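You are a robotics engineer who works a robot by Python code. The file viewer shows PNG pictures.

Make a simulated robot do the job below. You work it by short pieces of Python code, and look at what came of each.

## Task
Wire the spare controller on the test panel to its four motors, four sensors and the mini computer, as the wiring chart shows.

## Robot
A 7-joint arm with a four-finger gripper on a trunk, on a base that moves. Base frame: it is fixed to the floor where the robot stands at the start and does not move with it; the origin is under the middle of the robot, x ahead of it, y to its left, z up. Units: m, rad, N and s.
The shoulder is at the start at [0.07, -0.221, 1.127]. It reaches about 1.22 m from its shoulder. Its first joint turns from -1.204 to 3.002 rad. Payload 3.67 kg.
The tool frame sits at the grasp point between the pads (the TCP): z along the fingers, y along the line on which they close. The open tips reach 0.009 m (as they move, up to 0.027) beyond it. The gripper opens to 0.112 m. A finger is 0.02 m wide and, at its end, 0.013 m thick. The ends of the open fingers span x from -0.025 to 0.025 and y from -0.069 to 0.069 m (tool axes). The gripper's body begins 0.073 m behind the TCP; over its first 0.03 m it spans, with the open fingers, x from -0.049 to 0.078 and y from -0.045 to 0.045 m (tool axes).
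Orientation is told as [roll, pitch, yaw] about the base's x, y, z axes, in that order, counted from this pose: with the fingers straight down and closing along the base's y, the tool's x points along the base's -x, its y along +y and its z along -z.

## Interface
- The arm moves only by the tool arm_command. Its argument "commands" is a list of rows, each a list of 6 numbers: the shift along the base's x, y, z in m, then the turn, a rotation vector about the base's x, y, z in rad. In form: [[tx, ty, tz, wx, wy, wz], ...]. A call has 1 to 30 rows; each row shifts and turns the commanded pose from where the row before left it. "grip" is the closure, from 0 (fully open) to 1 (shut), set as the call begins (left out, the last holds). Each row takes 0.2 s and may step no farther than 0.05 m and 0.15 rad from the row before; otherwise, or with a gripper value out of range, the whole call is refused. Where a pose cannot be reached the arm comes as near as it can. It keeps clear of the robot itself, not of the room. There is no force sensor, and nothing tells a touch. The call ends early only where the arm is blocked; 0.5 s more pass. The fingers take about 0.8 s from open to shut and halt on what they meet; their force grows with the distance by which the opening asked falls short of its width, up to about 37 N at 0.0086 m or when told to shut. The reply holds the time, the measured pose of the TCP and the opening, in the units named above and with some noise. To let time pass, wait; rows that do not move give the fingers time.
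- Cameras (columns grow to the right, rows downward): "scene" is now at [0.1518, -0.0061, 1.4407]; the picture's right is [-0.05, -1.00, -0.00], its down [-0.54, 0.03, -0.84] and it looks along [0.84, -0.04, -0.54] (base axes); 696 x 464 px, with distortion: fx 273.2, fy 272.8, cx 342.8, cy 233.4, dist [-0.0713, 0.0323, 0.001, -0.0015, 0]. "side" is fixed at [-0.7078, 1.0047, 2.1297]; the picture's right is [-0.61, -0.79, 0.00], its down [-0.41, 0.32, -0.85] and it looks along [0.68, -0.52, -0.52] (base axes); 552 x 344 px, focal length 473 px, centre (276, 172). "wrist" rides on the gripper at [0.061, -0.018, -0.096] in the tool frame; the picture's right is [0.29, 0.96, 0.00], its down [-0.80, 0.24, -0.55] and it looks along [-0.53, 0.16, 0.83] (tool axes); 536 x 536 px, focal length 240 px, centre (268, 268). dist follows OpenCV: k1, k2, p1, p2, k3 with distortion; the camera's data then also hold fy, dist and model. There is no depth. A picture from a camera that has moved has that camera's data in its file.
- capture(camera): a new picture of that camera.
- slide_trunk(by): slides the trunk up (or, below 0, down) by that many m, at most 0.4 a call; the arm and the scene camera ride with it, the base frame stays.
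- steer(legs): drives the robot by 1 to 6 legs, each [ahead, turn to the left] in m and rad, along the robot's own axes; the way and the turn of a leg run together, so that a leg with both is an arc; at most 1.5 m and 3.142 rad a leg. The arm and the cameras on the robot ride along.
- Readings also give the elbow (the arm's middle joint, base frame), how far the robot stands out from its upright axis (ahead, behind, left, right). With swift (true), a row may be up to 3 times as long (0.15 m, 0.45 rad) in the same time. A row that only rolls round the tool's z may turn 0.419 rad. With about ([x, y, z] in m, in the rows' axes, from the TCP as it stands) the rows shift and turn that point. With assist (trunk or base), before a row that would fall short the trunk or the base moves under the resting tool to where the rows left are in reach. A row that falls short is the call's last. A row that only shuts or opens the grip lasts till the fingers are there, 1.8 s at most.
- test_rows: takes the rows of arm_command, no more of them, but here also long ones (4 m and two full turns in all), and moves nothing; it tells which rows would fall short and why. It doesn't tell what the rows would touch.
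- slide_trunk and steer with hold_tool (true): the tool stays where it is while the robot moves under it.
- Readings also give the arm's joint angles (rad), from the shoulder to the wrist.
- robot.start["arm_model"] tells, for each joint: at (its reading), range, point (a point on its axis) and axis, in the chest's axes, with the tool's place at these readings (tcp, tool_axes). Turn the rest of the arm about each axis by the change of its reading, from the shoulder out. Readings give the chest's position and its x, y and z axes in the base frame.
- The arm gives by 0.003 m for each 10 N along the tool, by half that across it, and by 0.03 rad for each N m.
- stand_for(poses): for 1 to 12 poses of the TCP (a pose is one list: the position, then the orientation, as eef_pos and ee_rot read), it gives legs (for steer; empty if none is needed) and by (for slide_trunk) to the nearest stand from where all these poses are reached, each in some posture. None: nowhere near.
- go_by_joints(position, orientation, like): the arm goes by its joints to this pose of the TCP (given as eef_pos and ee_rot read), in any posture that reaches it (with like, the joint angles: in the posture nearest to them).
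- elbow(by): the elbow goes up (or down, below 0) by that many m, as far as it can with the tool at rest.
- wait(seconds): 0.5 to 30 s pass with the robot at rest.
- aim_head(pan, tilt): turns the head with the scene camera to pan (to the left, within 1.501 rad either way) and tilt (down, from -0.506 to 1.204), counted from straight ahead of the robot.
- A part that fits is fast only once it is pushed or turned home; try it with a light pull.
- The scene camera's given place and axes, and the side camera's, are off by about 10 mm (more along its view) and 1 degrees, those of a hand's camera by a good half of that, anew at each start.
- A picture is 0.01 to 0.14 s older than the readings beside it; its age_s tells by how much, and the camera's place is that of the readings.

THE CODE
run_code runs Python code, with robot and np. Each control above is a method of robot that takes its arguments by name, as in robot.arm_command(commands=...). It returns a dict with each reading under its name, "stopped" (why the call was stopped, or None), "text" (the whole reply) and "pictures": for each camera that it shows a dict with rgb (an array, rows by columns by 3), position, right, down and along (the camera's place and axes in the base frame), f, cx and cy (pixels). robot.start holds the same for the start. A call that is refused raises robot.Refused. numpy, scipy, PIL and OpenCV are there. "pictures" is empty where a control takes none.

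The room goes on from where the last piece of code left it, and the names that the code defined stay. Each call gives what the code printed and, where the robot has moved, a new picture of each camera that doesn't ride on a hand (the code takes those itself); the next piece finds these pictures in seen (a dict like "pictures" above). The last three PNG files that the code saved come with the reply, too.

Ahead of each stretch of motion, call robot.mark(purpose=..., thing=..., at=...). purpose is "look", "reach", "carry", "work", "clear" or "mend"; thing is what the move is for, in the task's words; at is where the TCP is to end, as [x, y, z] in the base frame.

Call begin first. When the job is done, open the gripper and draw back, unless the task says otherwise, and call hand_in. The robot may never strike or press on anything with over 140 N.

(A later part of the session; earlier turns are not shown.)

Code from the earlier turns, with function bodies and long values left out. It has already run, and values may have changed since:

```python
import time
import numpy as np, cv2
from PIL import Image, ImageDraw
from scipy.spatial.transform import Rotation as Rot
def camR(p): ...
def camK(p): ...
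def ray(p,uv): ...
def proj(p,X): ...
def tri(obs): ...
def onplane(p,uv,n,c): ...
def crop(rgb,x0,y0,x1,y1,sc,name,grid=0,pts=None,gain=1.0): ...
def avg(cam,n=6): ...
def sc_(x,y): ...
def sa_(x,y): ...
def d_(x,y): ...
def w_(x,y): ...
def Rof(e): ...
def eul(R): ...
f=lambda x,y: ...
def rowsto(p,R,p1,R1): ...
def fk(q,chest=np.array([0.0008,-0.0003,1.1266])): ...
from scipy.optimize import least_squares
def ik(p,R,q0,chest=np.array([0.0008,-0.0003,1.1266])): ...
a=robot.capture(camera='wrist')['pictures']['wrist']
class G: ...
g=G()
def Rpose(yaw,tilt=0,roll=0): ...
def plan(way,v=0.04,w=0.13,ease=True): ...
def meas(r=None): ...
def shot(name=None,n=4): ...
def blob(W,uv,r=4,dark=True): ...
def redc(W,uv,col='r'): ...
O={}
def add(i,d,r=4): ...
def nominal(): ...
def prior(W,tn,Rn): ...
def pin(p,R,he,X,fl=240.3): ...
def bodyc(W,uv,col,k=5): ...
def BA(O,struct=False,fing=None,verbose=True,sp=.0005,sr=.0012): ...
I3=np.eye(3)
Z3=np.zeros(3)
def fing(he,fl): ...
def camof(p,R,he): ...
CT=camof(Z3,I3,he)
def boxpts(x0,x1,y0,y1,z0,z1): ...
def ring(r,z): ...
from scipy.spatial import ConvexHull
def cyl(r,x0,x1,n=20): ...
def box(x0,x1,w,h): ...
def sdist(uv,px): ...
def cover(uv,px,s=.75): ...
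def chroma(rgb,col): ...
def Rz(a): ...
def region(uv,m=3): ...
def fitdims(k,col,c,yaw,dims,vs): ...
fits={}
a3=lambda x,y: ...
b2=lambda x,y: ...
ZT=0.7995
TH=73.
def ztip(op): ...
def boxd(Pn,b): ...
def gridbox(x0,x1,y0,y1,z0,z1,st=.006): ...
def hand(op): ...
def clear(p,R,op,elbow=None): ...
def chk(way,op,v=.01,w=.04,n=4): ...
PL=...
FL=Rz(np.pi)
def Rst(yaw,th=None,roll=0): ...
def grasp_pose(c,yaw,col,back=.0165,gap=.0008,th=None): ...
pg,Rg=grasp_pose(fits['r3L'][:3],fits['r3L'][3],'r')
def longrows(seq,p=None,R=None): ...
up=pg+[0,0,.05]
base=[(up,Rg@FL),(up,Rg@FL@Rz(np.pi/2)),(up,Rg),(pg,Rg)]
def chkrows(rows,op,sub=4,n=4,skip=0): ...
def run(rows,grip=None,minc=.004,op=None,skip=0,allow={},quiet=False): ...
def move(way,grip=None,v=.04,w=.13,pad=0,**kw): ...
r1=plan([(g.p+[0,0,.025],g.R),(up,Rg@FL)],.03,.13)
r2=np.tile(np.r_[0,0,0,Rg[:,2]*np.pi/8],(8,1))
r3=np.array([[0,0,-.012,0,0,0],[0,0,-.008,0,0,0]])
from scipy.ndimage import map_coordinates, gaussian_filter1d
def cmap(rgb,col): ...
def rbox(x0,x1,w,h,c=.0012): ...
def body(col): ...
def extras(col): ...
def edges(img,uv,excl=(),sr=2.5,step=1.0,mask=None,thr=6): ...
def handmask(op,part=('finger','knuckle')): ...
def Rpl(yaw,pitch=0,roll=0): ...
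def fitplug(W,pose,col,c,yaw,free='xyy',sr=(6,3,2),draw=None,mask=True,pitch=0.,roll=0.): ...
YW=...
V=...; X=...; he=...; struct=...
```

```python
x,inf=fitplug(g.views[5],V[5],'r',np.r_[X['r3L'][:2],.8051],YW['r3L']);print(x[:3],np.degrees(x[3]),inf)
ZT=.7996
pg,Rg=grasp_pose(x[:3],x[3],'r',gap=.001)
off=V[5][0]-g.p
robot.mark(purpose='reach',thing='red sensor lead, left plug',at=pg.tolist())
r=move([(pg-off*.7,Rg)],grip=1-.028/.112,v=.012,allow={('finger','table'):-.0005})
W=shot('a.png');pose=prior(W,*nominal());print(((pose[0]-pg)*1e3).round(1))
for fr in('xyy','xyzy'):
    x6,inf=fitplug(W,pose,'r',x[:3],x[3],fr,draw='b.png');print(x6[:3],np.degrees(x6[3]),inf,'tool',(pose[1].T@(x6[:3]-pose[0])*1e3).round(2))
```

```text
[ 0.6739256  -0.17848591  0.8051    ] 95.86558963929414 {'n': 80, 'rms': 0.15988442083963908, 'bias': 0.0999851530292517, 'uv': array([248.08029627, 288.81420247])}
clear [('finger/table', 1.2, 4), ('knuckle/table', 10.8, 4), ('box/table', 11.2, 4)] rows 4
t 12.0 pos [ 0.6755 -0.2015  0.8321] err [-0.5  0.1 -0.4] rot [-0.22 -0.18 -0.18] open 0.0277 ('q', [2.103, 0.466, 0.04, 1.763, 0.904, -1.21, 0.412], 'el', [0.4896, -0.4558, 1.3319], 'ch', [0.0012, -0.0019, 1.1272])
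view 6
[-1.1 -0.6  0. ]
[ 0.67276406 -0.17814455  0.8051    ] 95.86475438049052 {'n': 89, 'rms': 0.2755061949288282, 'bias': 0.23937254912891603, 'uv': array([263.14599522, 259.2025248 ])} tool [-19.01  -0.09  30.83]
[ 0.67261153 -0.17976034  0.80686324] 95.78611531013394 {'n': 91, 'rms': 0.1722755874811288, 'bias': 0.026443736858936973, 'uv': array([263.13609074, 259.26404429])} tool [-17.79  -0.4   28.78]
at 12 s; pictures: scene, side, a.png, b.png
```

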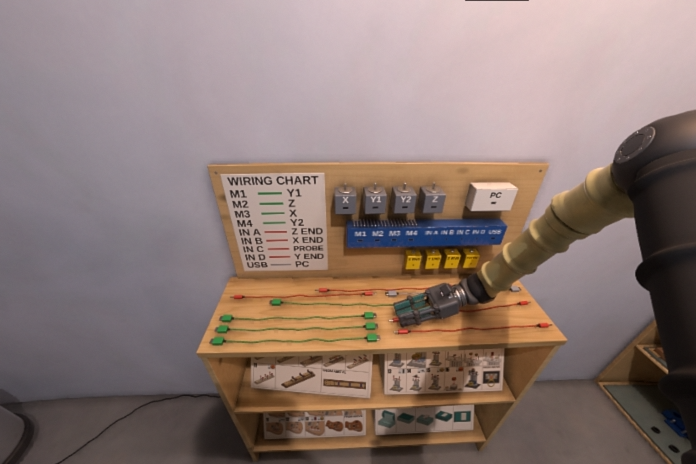

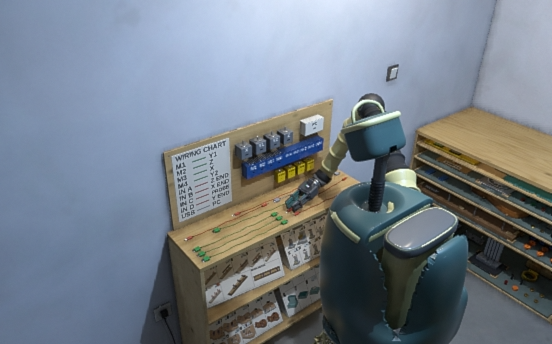

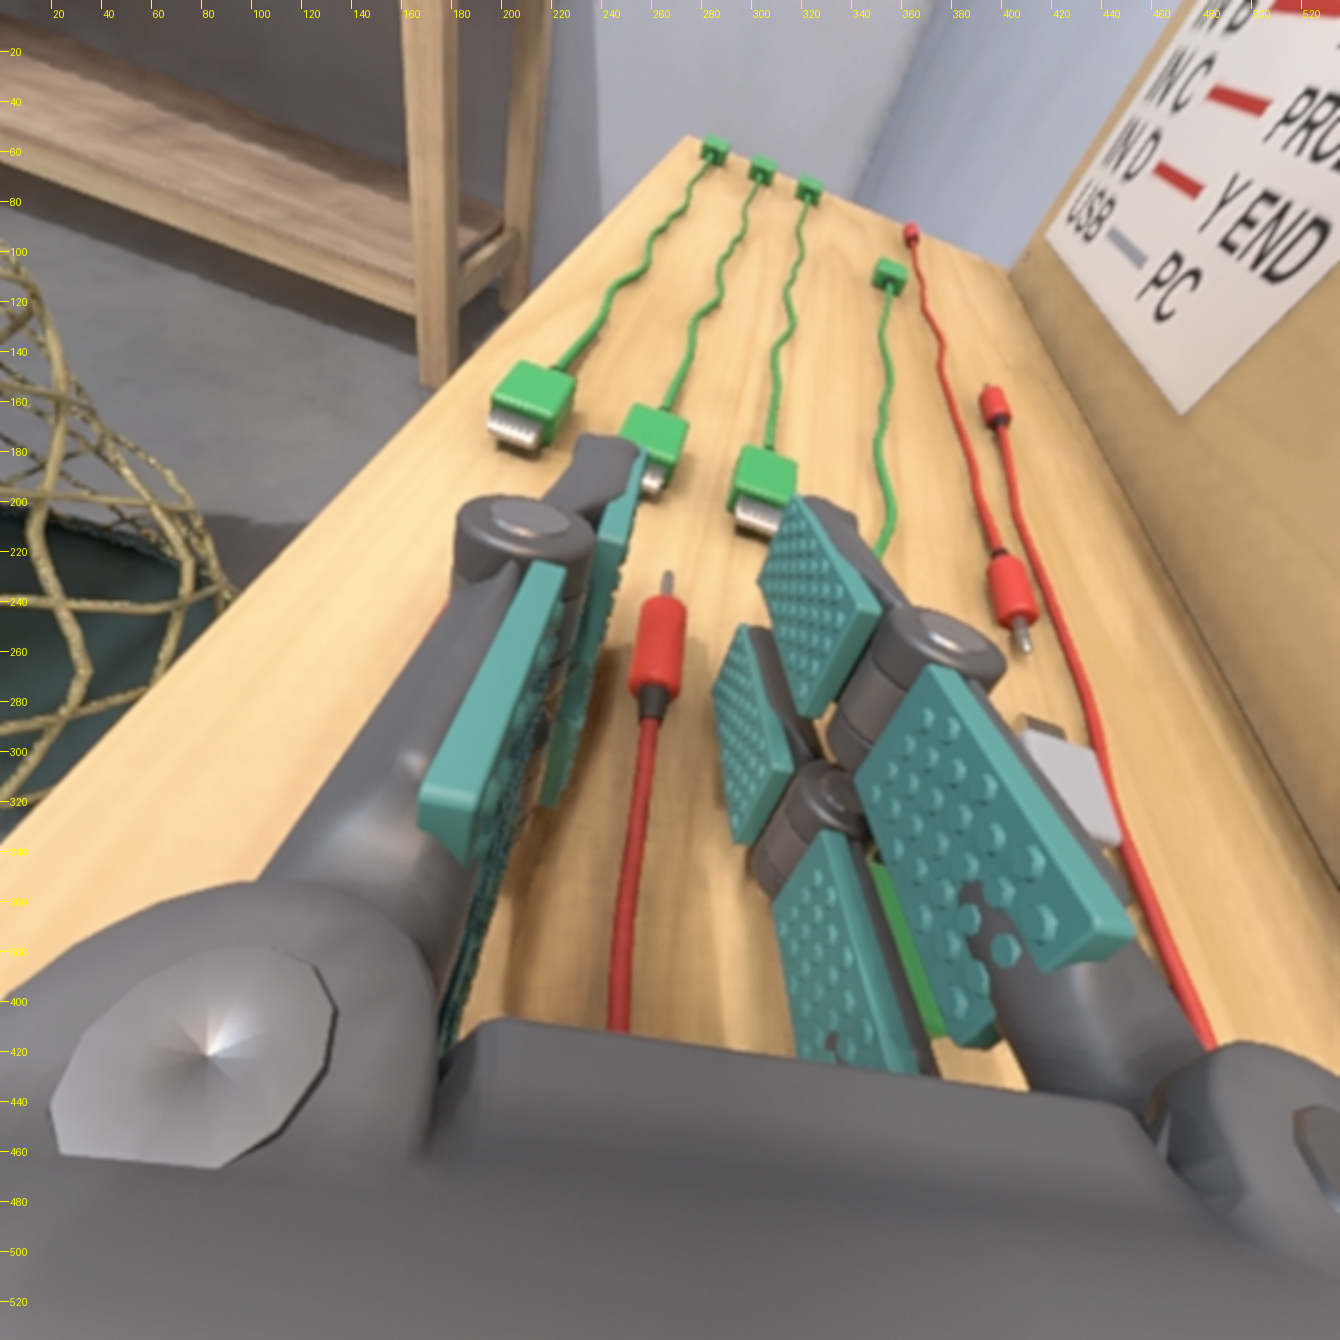

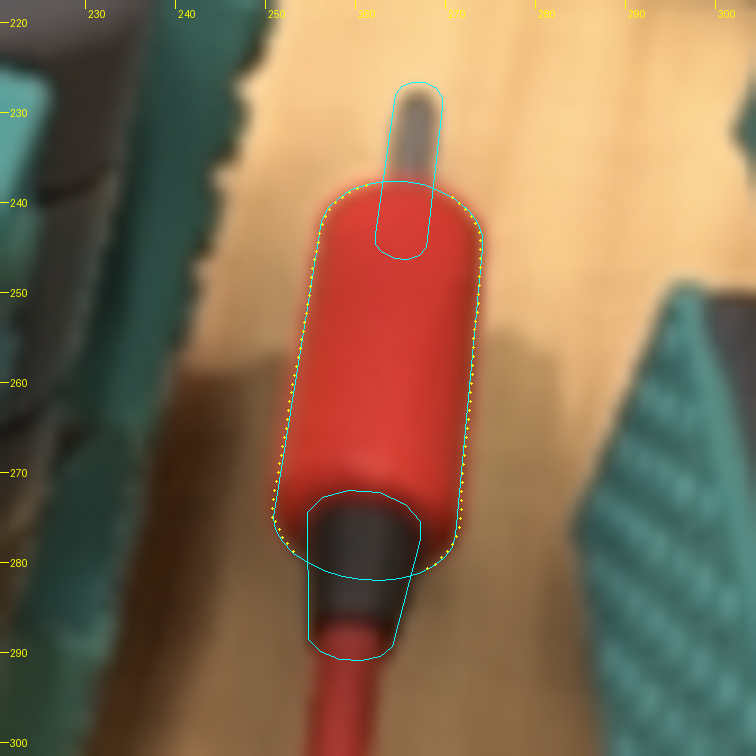

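```python
CT=camof(Z3,I3,he)
for q,xx in[((258.5,180),.0248),((318.5,198),.0248),((302.5,232),.0051),((296,249.5),-.0047),((284,276.5),-.0248)]: print(onplane(CT,q,[1,0,0],xx).round(4))
Sb=avg('scene')
r=run(np.zeros((1,6)),grip=1,allow={('finger','table'):-.001})
W=shot('a.png');pose7=prior(W,*nominal());print(((pose7[0]-pg)*1e3).round(1))
crop(W['rgb'],220,160,340,320,7,'b.png',10,gain=1.4)
Sa=avg('scene');crop(Sa['rgb'],375,285,455,340,14,'c.png',10,gain=1.3)
```

```text
[ 0.0248 -0.0145  0.0251]
[0.0248 0.0148 0.025 ]
[0.0051 0.0146 0.0275]
[-0.0047  0.0144  0.0254]
[-0.0248  0.0144  0.027 ]
clear [('finger/table', 1.2, 1), ('knuckle/table', 10.7, 1), ('box/table', 11.2, 1)] rows 1
t 12.8 pos [ 0.6747 -0.2023  0.8325] err [-1.3 -0.7  0. ] rot [-0.22 -0.18 -0.18] open 0.0118 ('q', [2.103, 0.468, 0.04, 1.763, 0.904, -1.21, 0.41], 'el', [0.4906, -0.4537, 1.3308], 'ch', [0.0011, -0.0018, 1.1272])
view 7
[-2.  -0.6 -0.2]
at 13 s; pictures: scene, side, a.png, b.png, c.png
```

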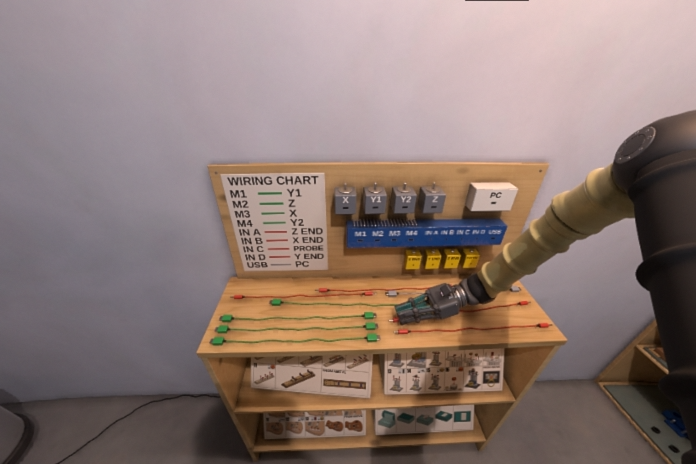

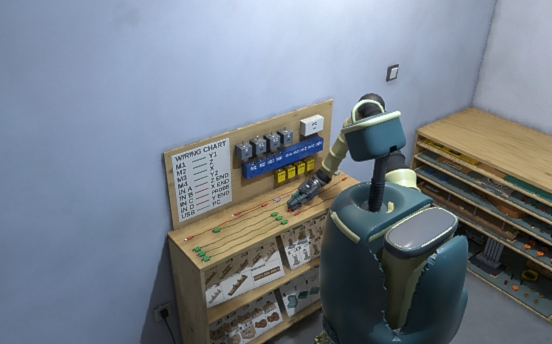

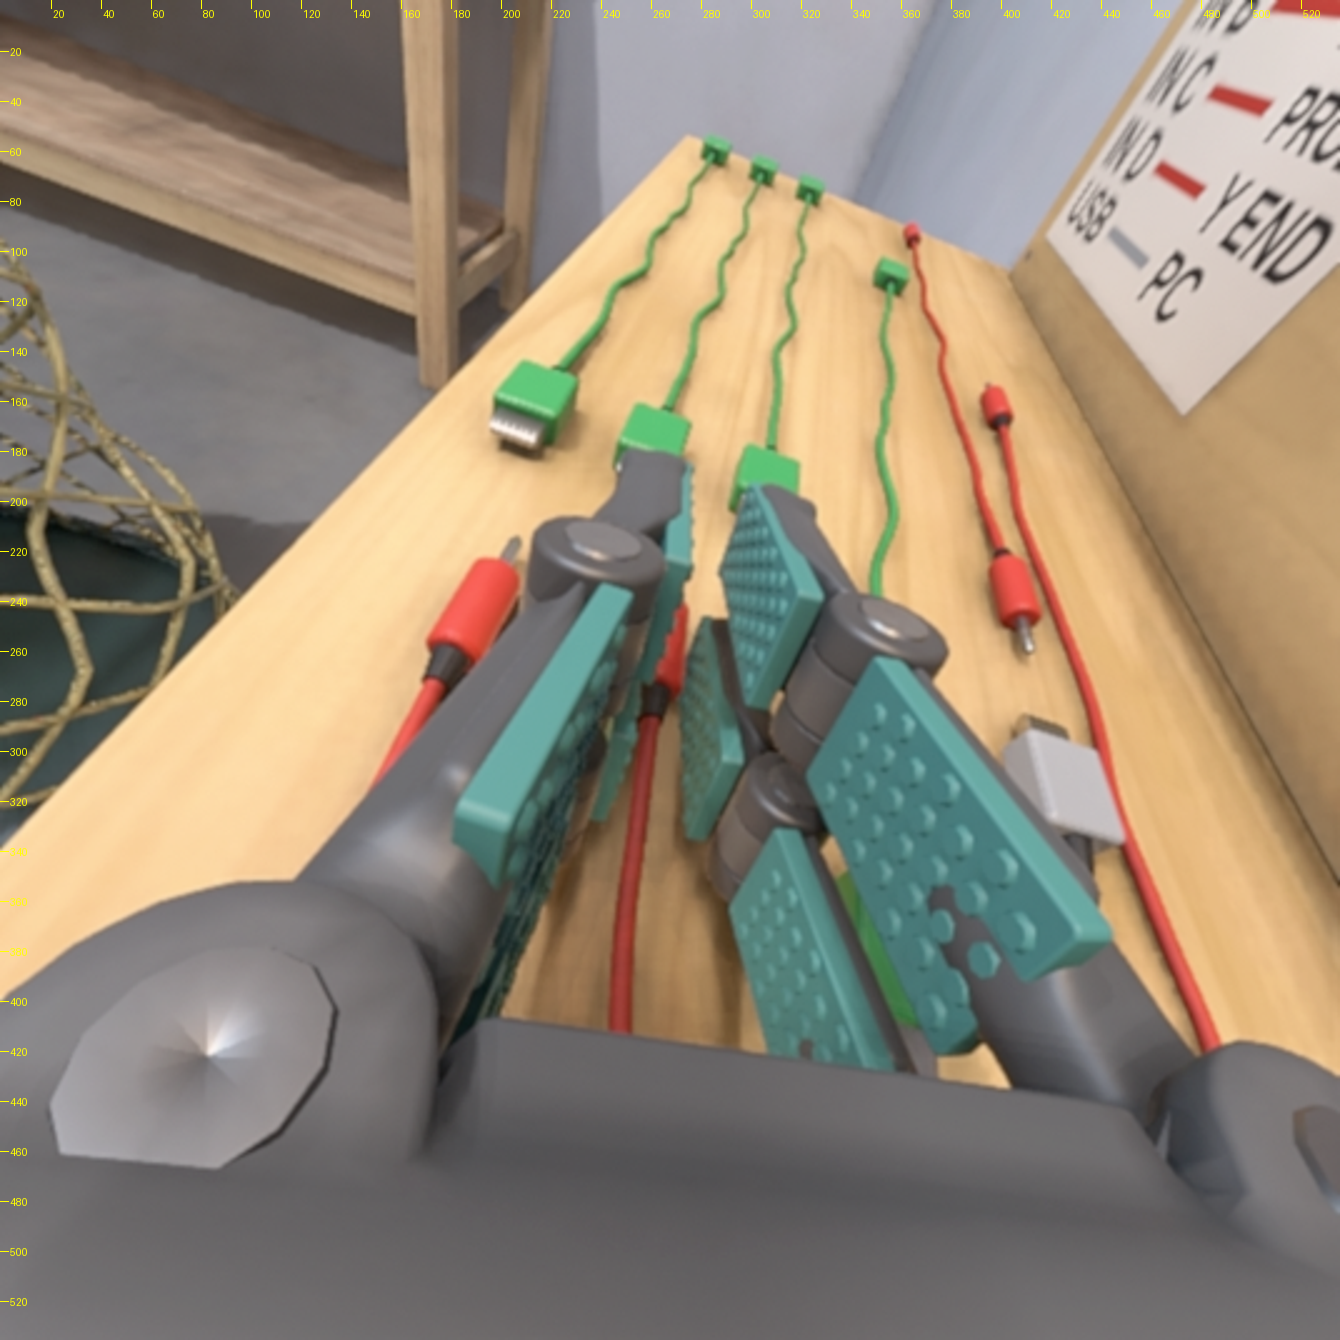

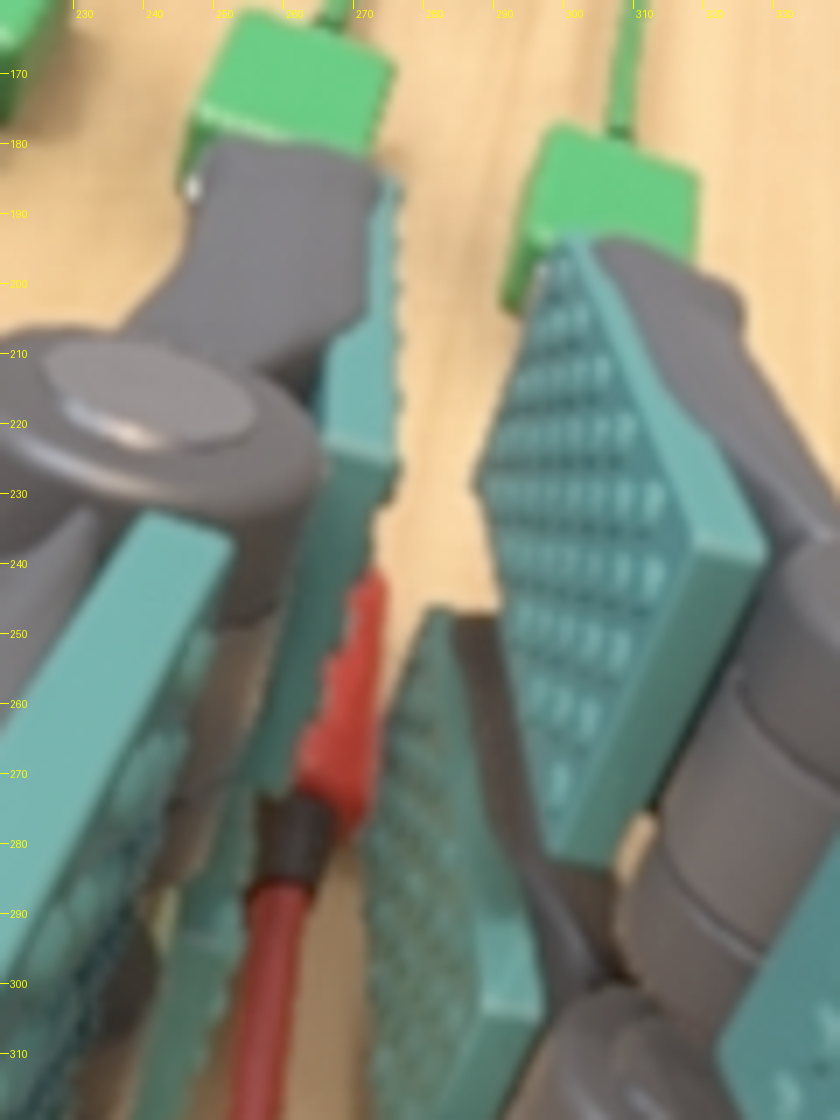

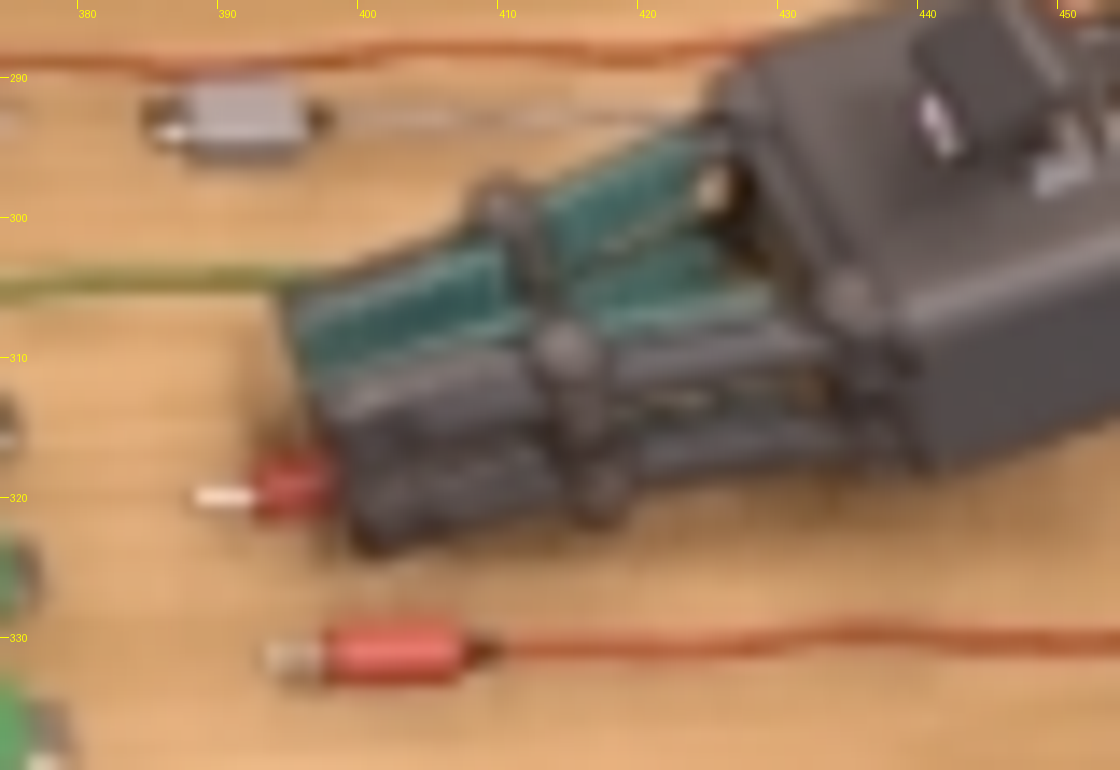

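```python
PYAW=np.radians(-.2)
def inhand(pose,x,col):
    p,R=pose;c=R.T@(x[:3]-p);c[1]=0
    ax=R.T@Rpl(*x[3:])[:,0];ax[1]=0;ax/=np.linalg.norm(ax)
    upv=np.cross(ax,[0,-1,0]) if np.cross(ax,[0,-1,0])[0]>0 else np.cross(ax,[0,1,0])
    Rp=np.c_[ax,np.cross(upv,ax),upv]
    return dict(c=c,R=Rp,col=col)
def insert_pose(S,gap,dy=0,dz=0,H=None,roll=0):
    H=H or g.H;d=PL[H['col']];Rw=Rz(PYAW)@Rot.from_euler('x',roll,degrees=True).as_matrix();R=Rw@H['R'].T
    cw=np.array(S)+Rz(PYAW)@[-(gap+d['tip']+d['L']/2),dy,dz]
    return cw-R@H['c'],R
def tiprel(pose,S,H=None):
    H=H or g.H;d=PL[H['col']];p,R=pose
    tip=p+R@(H['c']+H['R'][:,0]*(d['L']/2+d['tip']));Rw=Rz(PYAW).T@R@H['R']
    return Rz(PYAW).T@(tip-S),np.degrees(Rot.from_matrix(Rw).as_rotvec())
x6,inf=fitplug(g.views[6],pose,'r',x[:3],x[3],'xyy')
g.H=inhand(pose,x6,'r');g.ref=g.views[7];print(g.H)
p1,R1=insert_pose(X['PR'],.062)
print(p1,[(round(d*1e3,1),k,e) for d,k,e in clear(*insert_pose(X['PR'],-.014),.012)[:3]])
robot.mark(purpose='carry',thing='red lead plug to the PROBE socket',at=insert_pose(X['PR'],-.014)[0].tolist())
r=move([(g.p+[0,-.005,.035],Rst(92)),([.69,-.33,.90],Rst(45)),(p1,R1)],allow={('finger','table'):0})
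W=shot('a.png');crop(W['rgb'],220,160,340,320,7,'b.png',10,gain=1.4)
```

```text
{'c': array([-0.01900633,  0.        ,  0.03082627]), 'R': array([[ 0.29560143,  0.        ,  0.95531136],
       [ 0.        , -1.        ,  0.        ],
       [ 0.95531136,  0.        , -0.29560143]]), 'col': 'r'}
[ 0.71938614 -0.44546545  0.90233808] [(np.float64(7.0), 'finger', 'sens'), (np.float64(32.7), 'finger', 'ctrl'), (np.float64(38.1), 'knuckle', 'ctrl')]
clear [('finger/table', 8.0, 1), ('knuckle/table', 17.6, 1), ('box/table', 17.8, 1)] rows 15
t 16.3 pos [ 0.7186 -0.4463  0.9015] err [-0.8 -0.8 -0.8] rot [-0.14  0.27  0.43] open 0.0118 ('q', [2.464, 0.728, -0.148, 2.211, 2.674, -0.99, -0.382], 'el', [0.3381, -0.5717, 1.4008], 'ch', [0.0001, -0.0015, 1.1259])
view 8
at 17 s; pictures: scene, side, a.png, b.png
```

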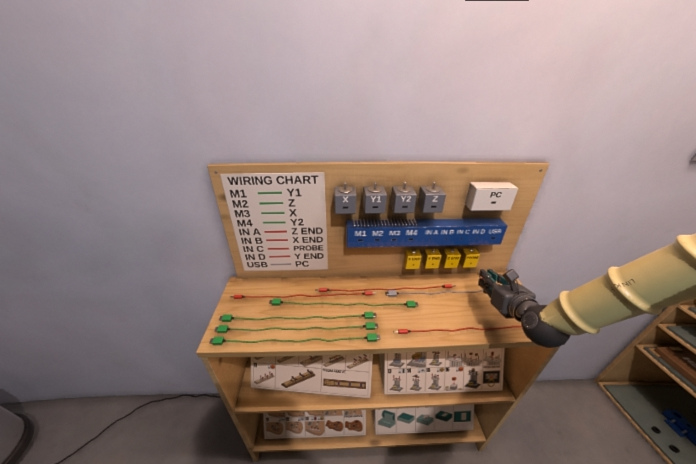

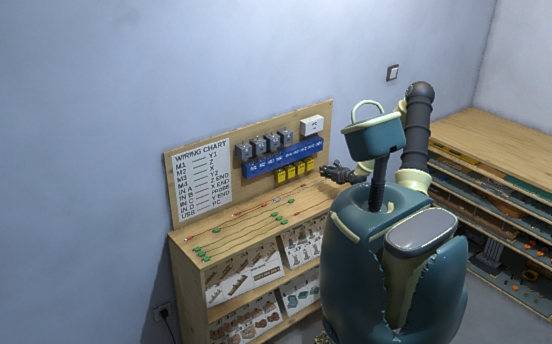

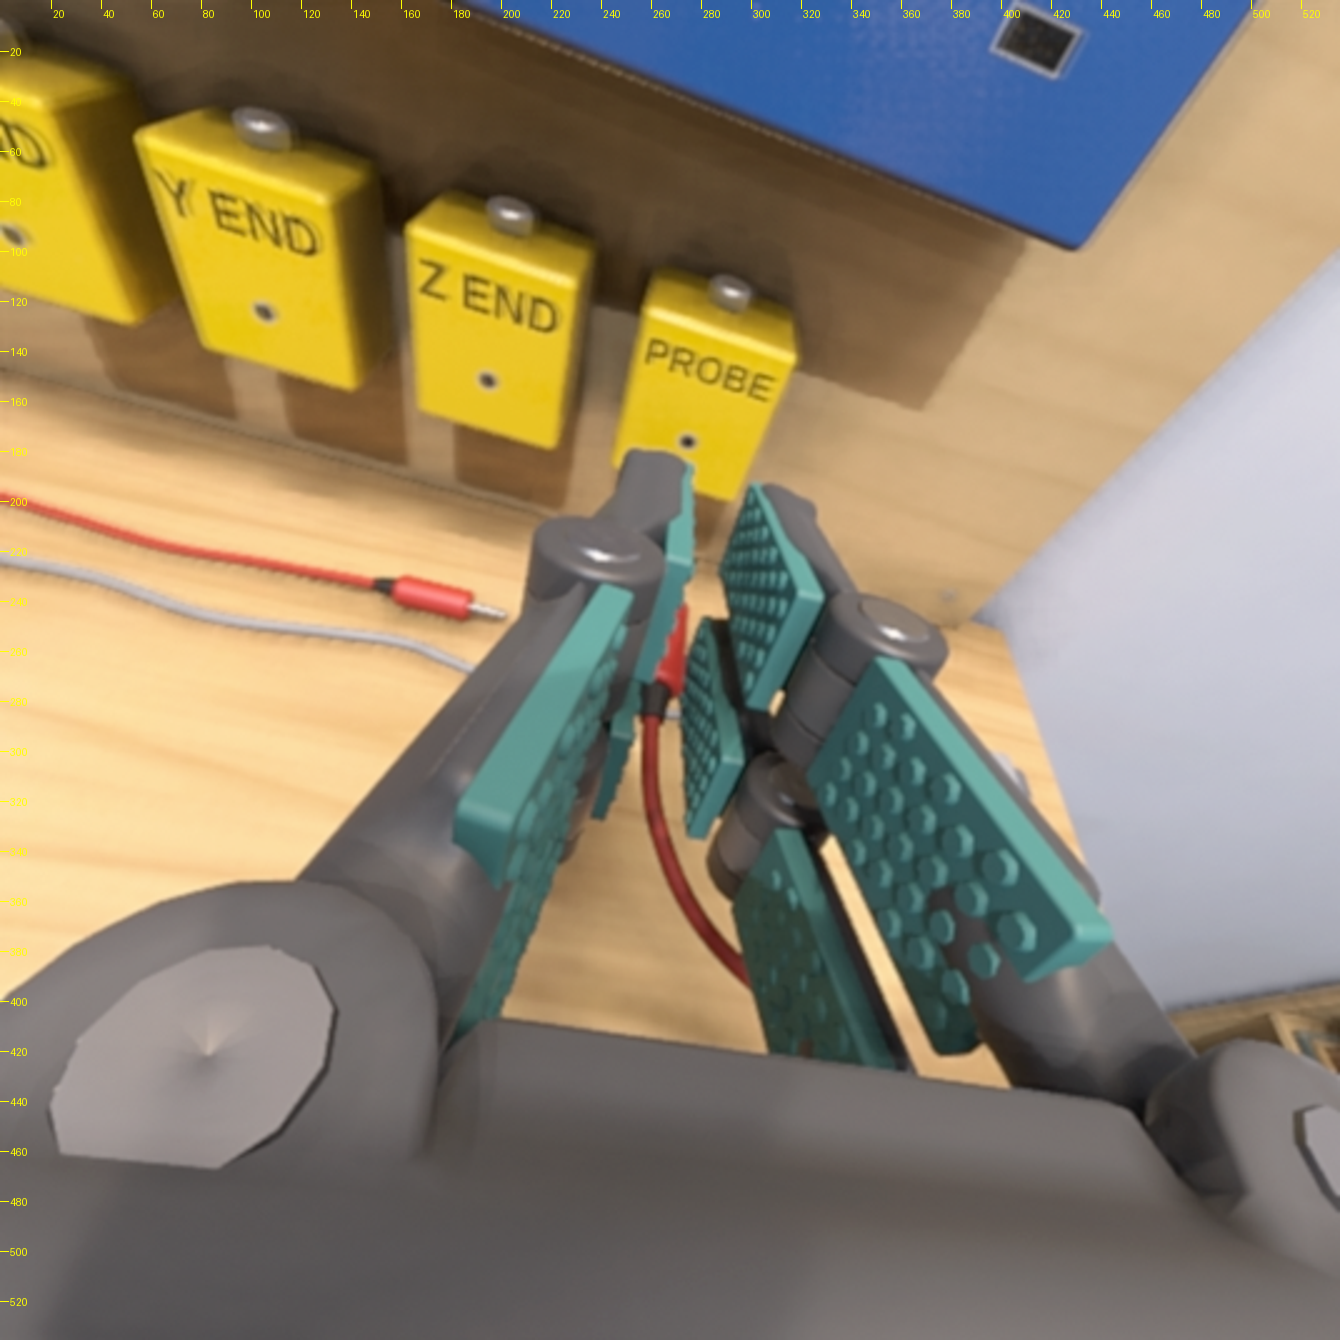

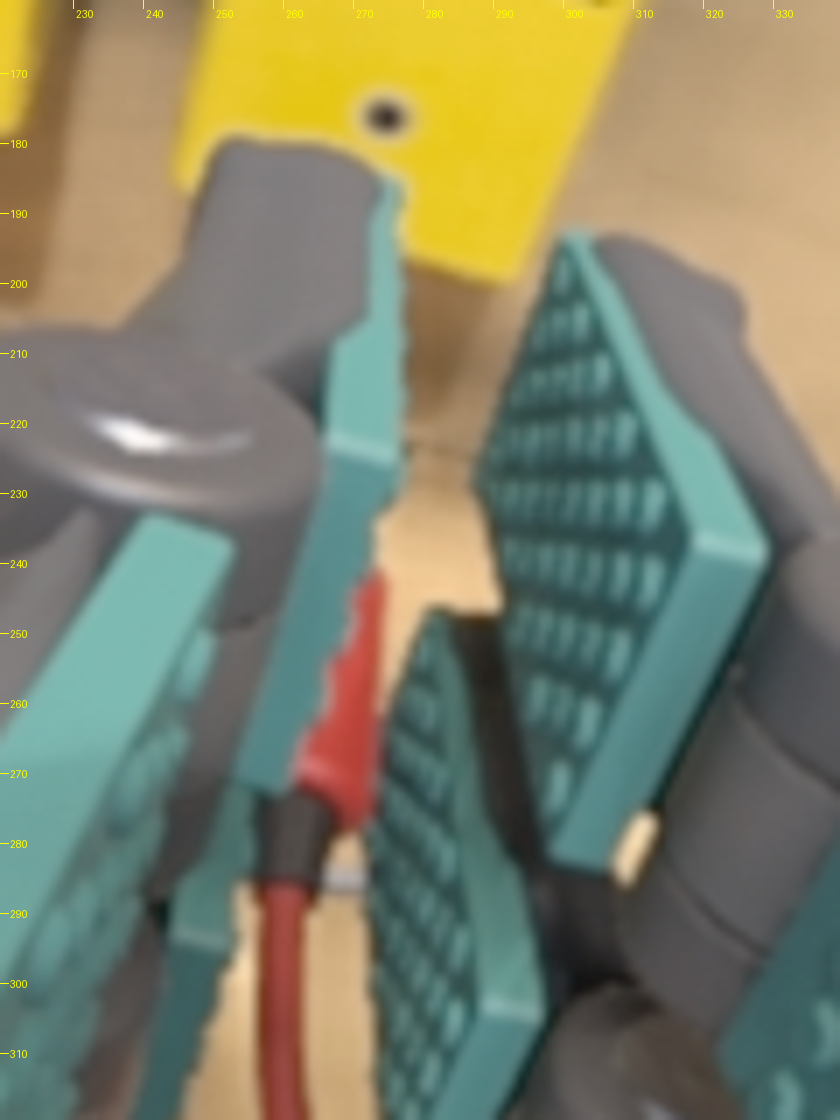

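```python
SL=0.0035
ROUND={'XE','YE','ZE','PR','A','B','C','D'}
FACE={'s':['XE','YE','ZE','PR'],'c':['M1','M2','M3','M4','A','B','C','D','USB'],'m':['X','Y1','Y2','Z'],'p':['PC']}
def faceof(k): return [f_ for f_,v in FACE.items() if k in v][0]
def onface(S,dy,dz): return np.stack([S[0]+SL*dy,S[1]+dy,S[2]+dz],-1)
def samp(img,pose,Pn):
    uv=pin(*pose,he,Pn.reshape(-1,3));return map_coordinates(img,[uv[:,1],uv[:,0]],order=1,mode='nearest').reshape(Pn.shape[:-1]),uv
def visible(m,uv): 
    if uv.min()<1.5 or uv.max()>533.5: return False
    return not m[np.round(uv[:,1]).astype(int),np.round(uv[:,0]).astype(int)].any()
def sockobs(W,pose,k,m,S=None,sr=.003):
    S=X[k] if S is None else S
    hy,hz=(.0045,.0045) if k in ROUND else (.011,.0055)
    dy,dz=np.meshgrid(np.arange(-hy,hy+1e-6,.0003),np.arange(-hz,hz+1e-6,.0003));dy-=dy.mean();dz-=dz.mean()
    if ((S-pose[0])@pose[1]-he[0])@he[1][:,2]<.03: return None
    img=W['rgb'].astype(float).max(2) if faceof(k)!='c' else W['rgb'].astype(float).mean(2)
    a,uv=samp(img,pose,onface(S,dy*.9,dz*.9))
    if not visible(m,uv): return None
    core=(np.hypot(dy,dz)<.0018) if k in ROUND else ((abs(dy)<.0055)&(abs(dz)<.002))
    rim=~core&((np.hypot(dy,dz)<.0036) if k in ROUND else ((abs(dy)<.0092)&(abs(dz)<.004)))
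    best=min(((lambda a:a[core].mean()-a[rim].mean())(samp(img,pose,onface(S,dy+u,dz+v))[0]),u,v) for u in np.arange(-sr,sr+1e-6,.0005) for v in np.arange(-sr,sr+1e-6,.0005))
    if best[0]>-8: return None
    def res(d):
        a=samp(img,pose,onface(S,dy+d[0]*1e-3,dz+d[1]*1e-3))[0];return (a-a[::-1,::-1]).ravel()
    z=least_squares(res,np.array(best[1:])*1e3+1e-3,diff_step=None,x_scale=1,jac='3-point')
    a=samp(img,pose,onface(S,dy+z.x[0]*1e-3,dz+z.x[1]*1e-3))[0]
    if np.std(z.fun)>.6*np.std(a): return None
    return pin(*pose,he,onface(S,z.x[0]*1e-3,z.x[1]*1e-3))[0]
def observe(i,pose=None,skip=()):
    W=g.views[i];pose=pose or prior(W,*nominal());m=handmask(W['open']);out={}
    for ks in FACE.values():
        for k in ks:
            if k in X and k not in skip and k not in g.filled:
                uv=sockobs(W,pose,k,m)
                if uv is not None: out[k]=uv
    return out
g.filled=set()
Wa=g.views[8];W=shot();print((W['position']-Wa['position'])*1e3,np.degrees(Rot.from_matrix(camR(W)@camR(Wa).T).as_rotvec()))
for i in(8,9): print({k:v.round(2) for k,v in observe(i).items()})
for i in(0,1,2,3):
    for k in FACE['s']+FACE['c']+FACE['m']:
        if (i,k) in O:
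            uv=sockobs(g.views[i],V[i],k,np.zeros((536,536),bool))
            if uv is not None: print(i,k,(uv-O[(i,k)]).round(2),end='; ')
crop(W['rgb'],0,0,330,260,4,'a.png',10)
```

```text
view 9
[-0.3  -0.05  0.4 ] [-0.02376835 -0.00536654 -0.10740214]
{'YE': array([105.42, 124.47]), 'ZE': array([194.73, 151.81])}
{'YE': array([104.82, 124.59]), 'ZE': array([194.19, 151.87])}
0 XE [ 0.01 -0.03]; 0 YE [ 0.02 -0.01]; 0 ZE [0.02 0.01]; 0 PR [0.02 0.02]; 1 XE [ 0.01 -0.01]; 1 YE [ 0.01 -0.  ]; 1 ZE [ 0.01 -0.03]; 1 PR [-0.02 -0.01]; 1 USB [0.01 0.  ]; 2 XE [-0.01  0.02]; 2 YE [-0.   -0.01]; 2 ZE [0.01 0.  ]; 2 PR [-0.01 -0.01]; 2 M4 [0.02 0.02]; 2 A [0.03 0.01]; 2 B [ 0.   -0.04]; 2 C [0.01 0.01]; 2 D [0.   0.05]; 2 Y2 [0.06 0.01]; 2 Z [ 0.07 -0.01]; 3 XE [-0.03 -0.04]; 3 ZE [0.02 0.  ]; 3 M1 [0.05 0.  ]; 3 M2 [0.2  0.06]; 3 M3 [0.07 0.02]; 3 M4 [0.15 0.03];
at 17 s; pictures: a.png
```

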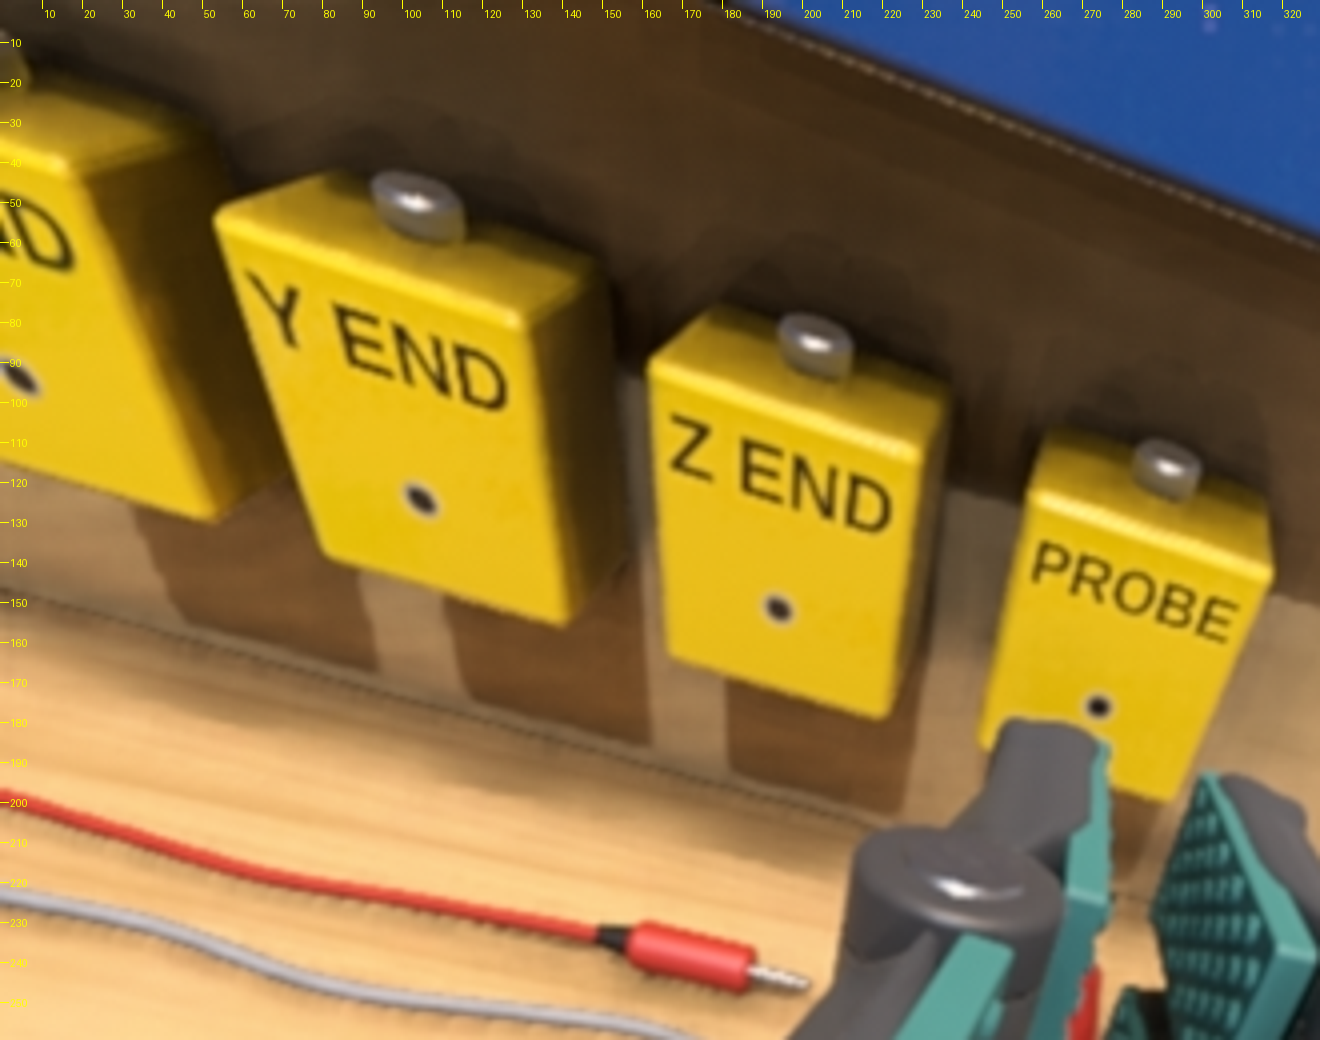

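```python
def handmask(op):
    m=np.zeros((536,536),np.uint8);h=op/2;zt_=min(ztip(op),.0262)
    for sg in(1,-1):
        for x0 in(-.025,.005):
            a=boxpts(x0,x0+.02,sg*h,sg*(h+.002),zt_-.045,zt_)+boxpts(x0+.001,x0+.019,sg*h,sg*(h+.0135),zt_-.045,zt_-.003)
            for b in(a,boxpts(x0,x0+.02,sg*h,sg*(h+.02),zt_-.058,zt_-.042)+boxpts(x0,x0+.02,sg*.02,sg*.04,-.068,-.066)):
                uv=pin(Z3,I3,he,np.array(b));cv2.fillConvexPoly(m,np.round(uv[ConvexHull(uv).vertices]).astype(np.int32),1)
    cv2.fillConvexPoly(m,np.array([(170,405),(536,440),(536,536),(0,536),(0,352),(150,350)],np.int32),1)
    return cv2.dilate(m,np.ones((3,3),np.uint8))>0
def shot(name=None,n=5,sleep=.6):
    time.sleep(sleep)
    ps=[robot.capture(camera='wrist')['pictures']['wrist'] for _ in range(n)]
    W=dict(ps[-1]);W['rgb']=np.mean([q['rgb'] for q in ps],0).round().astype(np.uint8)
    U=list({tuple(q['position']):q for q in ps}.values())
    for k in('position','right','down','along'): W[k]=np.mean([q[k] for q in U],0)
    W['nu']=len(U);W['tp'],W['tR']=meas(); W['open']=g.last['opening']; W['cp']=g.p.copy();W['cR']=g.R.copy(); W['rd']={k:v for k,v in g.last.items() if k!='pictures'}
    W['blur']=float(np.abs(ps[0]['rgb'].astype(float)-ps[-1]['rgb']).mean())
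    g.views.append(W)
    if name: crop(W['rgb'],0,0,536,536,2,name,20,gain=1.2)
    print('view',len(g.views)-1,'nu',len(U),'diff',round(W['blur'],2)); return W
NOM=nominal();print(NOM[0])
NOM=(np.array([.061,-.018,-.096]),NOM[1])
def nominal(): return NOM
def prior(W,tn=None,Rn=None):
    tn,Rn=NOM
    Rc=camR(W)@Rn.T;pc=W['position']-Rc@tn
    ps=[pc,W['tp'],W['cp']];Rs=[Rc,W['tR'],W['cR']];wt=np.array([W.get('nu',1),1,0 if W.get('contact') else .3]);wr=np.array([W.get('nu',1),.7,0 if W.get('contact') else .15])
    return np.average(ps,0,wt),Rot.from_matrix(np.array(Rs)).mean(wr).as_matrix()
def rect(W,pose,S,y0,y1,z0,z1,st=.00025):
    dy,dz=np.meshgrid(np.arange(y1,y0,-st),np.arange(z1,z0,-st));Pn=onface(S,dy,dz)
    uv=pin(*pose,he,Pn.reshape(-1,3)).reshape(dy.shape+(2,)).astype(np.float32)
    return cv2.remap(W['rgb'],uv[...,0],uv[...,1],cv2.INTER_CUBIC),uv,dy,dz
ob=observe(9);print(ob)
for k,v in ob.items(): O[(9,k)]=tuple(v)
for i in(0,1,2,3):
    for k in FACE['s']+FACE['c']+FACE['m']:
        if (i,k) in O:
            uv=sockobs(g.views[i],V[i],k,np.zeros((536,536),bool))
            if uv is not None: O[(i,k)]=tuple(uv)
YW['g4R']=-1.59
for i,ks in((6,('r3L','g1L','r1L','r2R')),(7,('r4L','g1L','r1L','r2R')),(9,('r1R',))):
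    for k in ks:
        x,inf=fitplug(g.views[i],prior(g.views[i]),k[0],X[k],YW[k],'xy',sr=(4,2.5,2));O[(i,k)]=tuple(inf['uv']);print(i,k,x[:3].round(4),inf['n'],round(inf['rms'],2),round(inf['bias'],2))
he,SC,V,X,fl=BA(O,struct,fing)
for i in V: print(i,((V[i][0]-prior(g.views[i])[0])*1e3).round(1),np.degrees(Rot.from_matrix(V[i][1]@prior(g.views[i])[1].T).as_rotvec()).round(2))
x6,inf=fitplug(g.views[6],V[6],'r',X['r3L'],YW['r3L'],'xyy');g.H=inhand(V[6],x6,'r');print(g.H)
print(tiprel(V[9],X['PR']))
a=rect(g.views[9],V[9],X['PR'],-.06,.1,-.02,.125,.00015)[0];Image.fromarray(a).save('a.png')
```

```text
[ 0.06092005 -0.01847132 -0.09654497]
{'YE': array([104.81635816, 124.59012905]), 'ZE': array([194.1917506 , 151.87246471]), 'PR': array([274.16391117, 176.30348652])}
6 r3L [ 0.6727 -0.1784  0.8051] 89 0.28 0.23
6 g1L [0.753  0.1854 0.8048] 23 0.46 -0.03
6 r1L [0.7998 0.0372 0.805 ] 33 0.18 -0.13
6 r2R [ 0.7789 -0.1069  0.8052] 62 0.17 0.05
Traceback (most recent call last):
  File "code24", line 44, in <module>
    x,inf=fitplug(g.views[i],prior(g.views[i]),k[0],X[k],YW[k],'xy',sr=(4,2.5,2));O[(i,k)]=tuple(inf['uv']);print(i,k,x[:3].round(4),inf['n'],round(inf['rms'],2),round(inf['bias'],2))
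          ~~~~~~~^^^^^^^^^^^^^^^^^^^^^^^^^^^^^^^^^^^^^^^^^^^^^^^^^^^^^^^^^^^^^^^^
  File "code19", line 48, in fitplug
    z=least_squares(res,np.zeros(len(idx)),x_scale=np.array([1e-3,1e-3,1e-3,.05,.05,.05])[idx],loss='soft_l1',f_scale=.3);x[idx]+=z.x
  File "code19", line 47, in res
    y=x.copy();y[idx]+=d;return sdist(T(y,B),e)
                                ~~~~~^^^^^^^^^^
  File "code13", line 6, in sdist
    eq=ConvexHull(uv).equations; return (px@eq[:,:2].T+eq[:,2]).max(1)
                                         ~~^~~~~~~~~~~
ValueError: matmul: Input operand 1 has a mismatch in its core dimension 0, with gufunc signature (n?,k),(k,m?)->(n?,m?) (size 2 is different from 0)
at 17 s; pictures: none, as the robot has not moved
```

```python
NOM=(np.array([.0610,-.0183,-.0963]),NOM[1])
for i,ks in((7,('r4L','g1L','r1L','r2R')),(9,('r1R',))):
    for k in ks:
        x,inf=fitplug(g.views[i],prior(g.views[i]),k[0],X[k],YW[k],'xy',sr=(4,2.5,2),mask=False);O[(i,k)]=tuple(inf['uv']);print(i,k,x[:3].round(4),inf['n'],round(inf['rms'],2),round(inf['bias'],2))
he,SC,V,X,fl=BA(O,struct,fing)
for i in V: print(i,((V[i][0]-prior(g.views[i])[0])*1e3).round(1),np.degrees(Rot.from_matrix(V[i][1]@prior(g.views[i])[1].T).as_rotvec()).round(2))
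x6,inf=fitplug(g.views[6],V[6],'r',X['r3L'],YW['r3L'],'xyy');g.H=inhand(V[6],x6,'r');print(g.H)
print(tiprel(V[9],X['PR']))
a=rect(g.views[9],V[9],X['PR'],-.06,.1,-.02,.125,.00015)[0];Image.fromarray(a).save('a.png')
```

```text
7 r4L [ 0.6307 -0.1848  0.805 ] 92 0.46 0.25
7 g1L [0.7533 0.1865 0.8048] 23 0.46 0.06
7 r1L [0.7998 0.0369 0.805 ] 33 0.17 -0.09
7 r2R [ 0.7788 -0.1065  0.8052] 61 0.17 0.05
9 r1R [ 0.7998 -0.3736  0.8053] 65 0.13 -0.04
cost 38.648838802856815 325 he [ 53.5 -18.4 -87.2] [-0.08 -0.72  0.48] sd [0.3 0.2 0.3] [0.05 0.07 0.06] f 240.15272937724413 scene [ 0.0099 -0.0002 -0.0037] [0.   0.15 1.12]
Y1 [ 0.81   -0.1137  1.096 ] [0.9 1.  0.4] [(0.0, -0.1)]
Y2 [ 0.8097 -0.1937  1.096 ] [0.8 0.8 0.4] [(-0.0, -0.0)]
Z [ 0.8095 -0.2738  1.096 ] [0.8 0.6 0.4] [(-0.0, 0.1)]
M1 [ 0.8222 -0.0781  0.9808] [0.8 0.9 0.4] [(0.1, -0.0)]
M2 [ 0.822  -0.1283  0.9808] [0.7 0.8 0.4] [(-0.1, -0.0)]
M3 [ 0.8219 -0.1784  0.9808] [0.7 0.6 0.4] [(0.1, 0.0)]
M4 [ 0.8217 -0.2286  0.9808] [0.7 0.5 0.4] [(-0.0, -0.1), (-0.0, 0.1)]
A [ 0.8216 -0.2887  0.9808] [0.7 0.5 0.4] [(0.0, -0.0), (-0.1, 0.0)]
B [ 0.8214 -0.3368  0.9808] [0.7 0.4 0.4] [(0.0, 0.0), (0.1, 0.1)]
C [ 0.8213 -0.3848  0.9808] [0.7 0.4 0.4] [(-0.0, -0.1), (-0.0, 0.0)]
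D [ 0.8211 -0.4329  0.9808] [0.7 0.3 0.4] [(0.0, 0.1), (0.0, -0.0)]
USB [ 0.821  -0.484   0.9808] [0.7 0.4 0.4] [(-0.0, 0.0)]
XE [ 0.8307 -0.2535  0.8755] [0.6 0.5 0.5] [(0.0, -0.0), (-0.0, -0.0), (0.0, -0.0), (0.0, 0.0)]
YE [ 0.8305 -0.3176  0.8755] [0.6 0.4 0.5] [(-0.0, 0.0), (-0.0, -0.0), (0.0, -0.0), (0.1, -0.1)]
ZE [ 0.8303 -0.3817  0.8755] [0.6 0.3 0.5] [(0.1, 0.0), (-0.0, -0.0), (0.1, -0.0), (-0.0, -0.0), (-0.0, -0.0)]
PR [ 0.8301 -0.4458  0.8755] [0.6 0.3 0.5] [(-0.0, 0.1), (-0.0, 0.0), (0.0, 0.0), (-0.0, 0.1)]
r1L [0.8002 0.0352 0.8056] [0.8 1.5 0.6] [(0.8, 0.6), (0.2, 0.4), (-0.1, -0.2), (0.3, 0.3), (0.2, 0.0)]
r1R [ 0.7999 -0.373   0.8058] [0.7 0.4 0.6] [(-1.2, -0.1), (-0.6, -0.1), (0.1, 0.1), (0.0, -0.1), (-0.5, -0.1)]
r2R [ 0.7791 -0.107   0.8057] [0.7 0.9 0.6] [(-0.6, -0.5), (-0.3, -0.3), (-0.1, -0.4), (0.1, -0.4)]
g1L [0.7532 0.1828 0.8055] [0.8 2.  0.6] [(-0.5, -0.9), (-0.2, -0.0), (-0.1, 0.1), (-0.2, 0.2)]
g1R [ 0.7289 -0.2313  0.8052] [0.6 0.6 0.6] [(0.2, 0.2), (-0.3, -0.1)]
g2R [ 0.6922 -0.0987  0.8053] [0.5 0.9 0.6] [(0.5, 0.0), (-0.1, 0.1), (0.1, 0.0), (0.1, 0.4)]
g3R [ 0.6541 -0.0984  0.8052] [0.5 0.9 0.6] [(0.0, -0.2)]
r3L [ 0.6732 -0.1789  0.8057] [0.4 0.6 0.6] [(0.6, 0.2), (0.1, 0.2), (-0.0, 0.1), (-0.3, 0.2), (0.1, 0.2)]
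r3R [ 0.7157 -0.5865  0.8058] [0.9 0.6 0.6] [(0.0, 0.1), (-0.2, -0.0)]
r4L [ 0.6316 -0.1861  0.8057] [0.3 0.6 0.6] [(0.6, 0.4), (0.1, 0.2), (0.1, -0.0), (0.1, 0.4)]
r4R [ 0.6311 -0.5961  0.8057] [0.7 0.6 0.6] [(0.1, 0.2), (0.0, -0.1)]
0 [0.3 0.1 0.4] [-0.   -0.06  0.01]
1 [-0.6  0.1  0.7] [0.05 0.02 0.04]
2 [ 0.2  0.6 -0.2] [-0.04  0.02 -0.03]
3 [-1.  -0.1 -0.1] [-0.05  0.03  0.01]
5 [-0.3 -0.6 -0.5] [-0.02  0.    0.02]
6 [ 0.3  0.  -0. ] [-0.01 -0.01 -0.01]
7 [ 0.5 -0.3 -0.2] [-0.01 -0.02  0.01]
9 [0.3 0.2 0. ] [ 0.07 -0.   -0.05]
{'c': array([-0.01851492,  0.        ,  0.03000665]), 'R': array([[ 0.29616011,  0.        ,  0.95513831],
       [ 0.        , -1.        ,  0.        ],
       [ 0.95513831,  0.        , -0.29616011]]), 'col': 'r'}
(array([-6.25467481e-02, -8.04119207e-05, -3.65334449e-04]), array([-0.06537303,  0.25612909,  0.12240064]))
at 17 s; pictures: a.png
```

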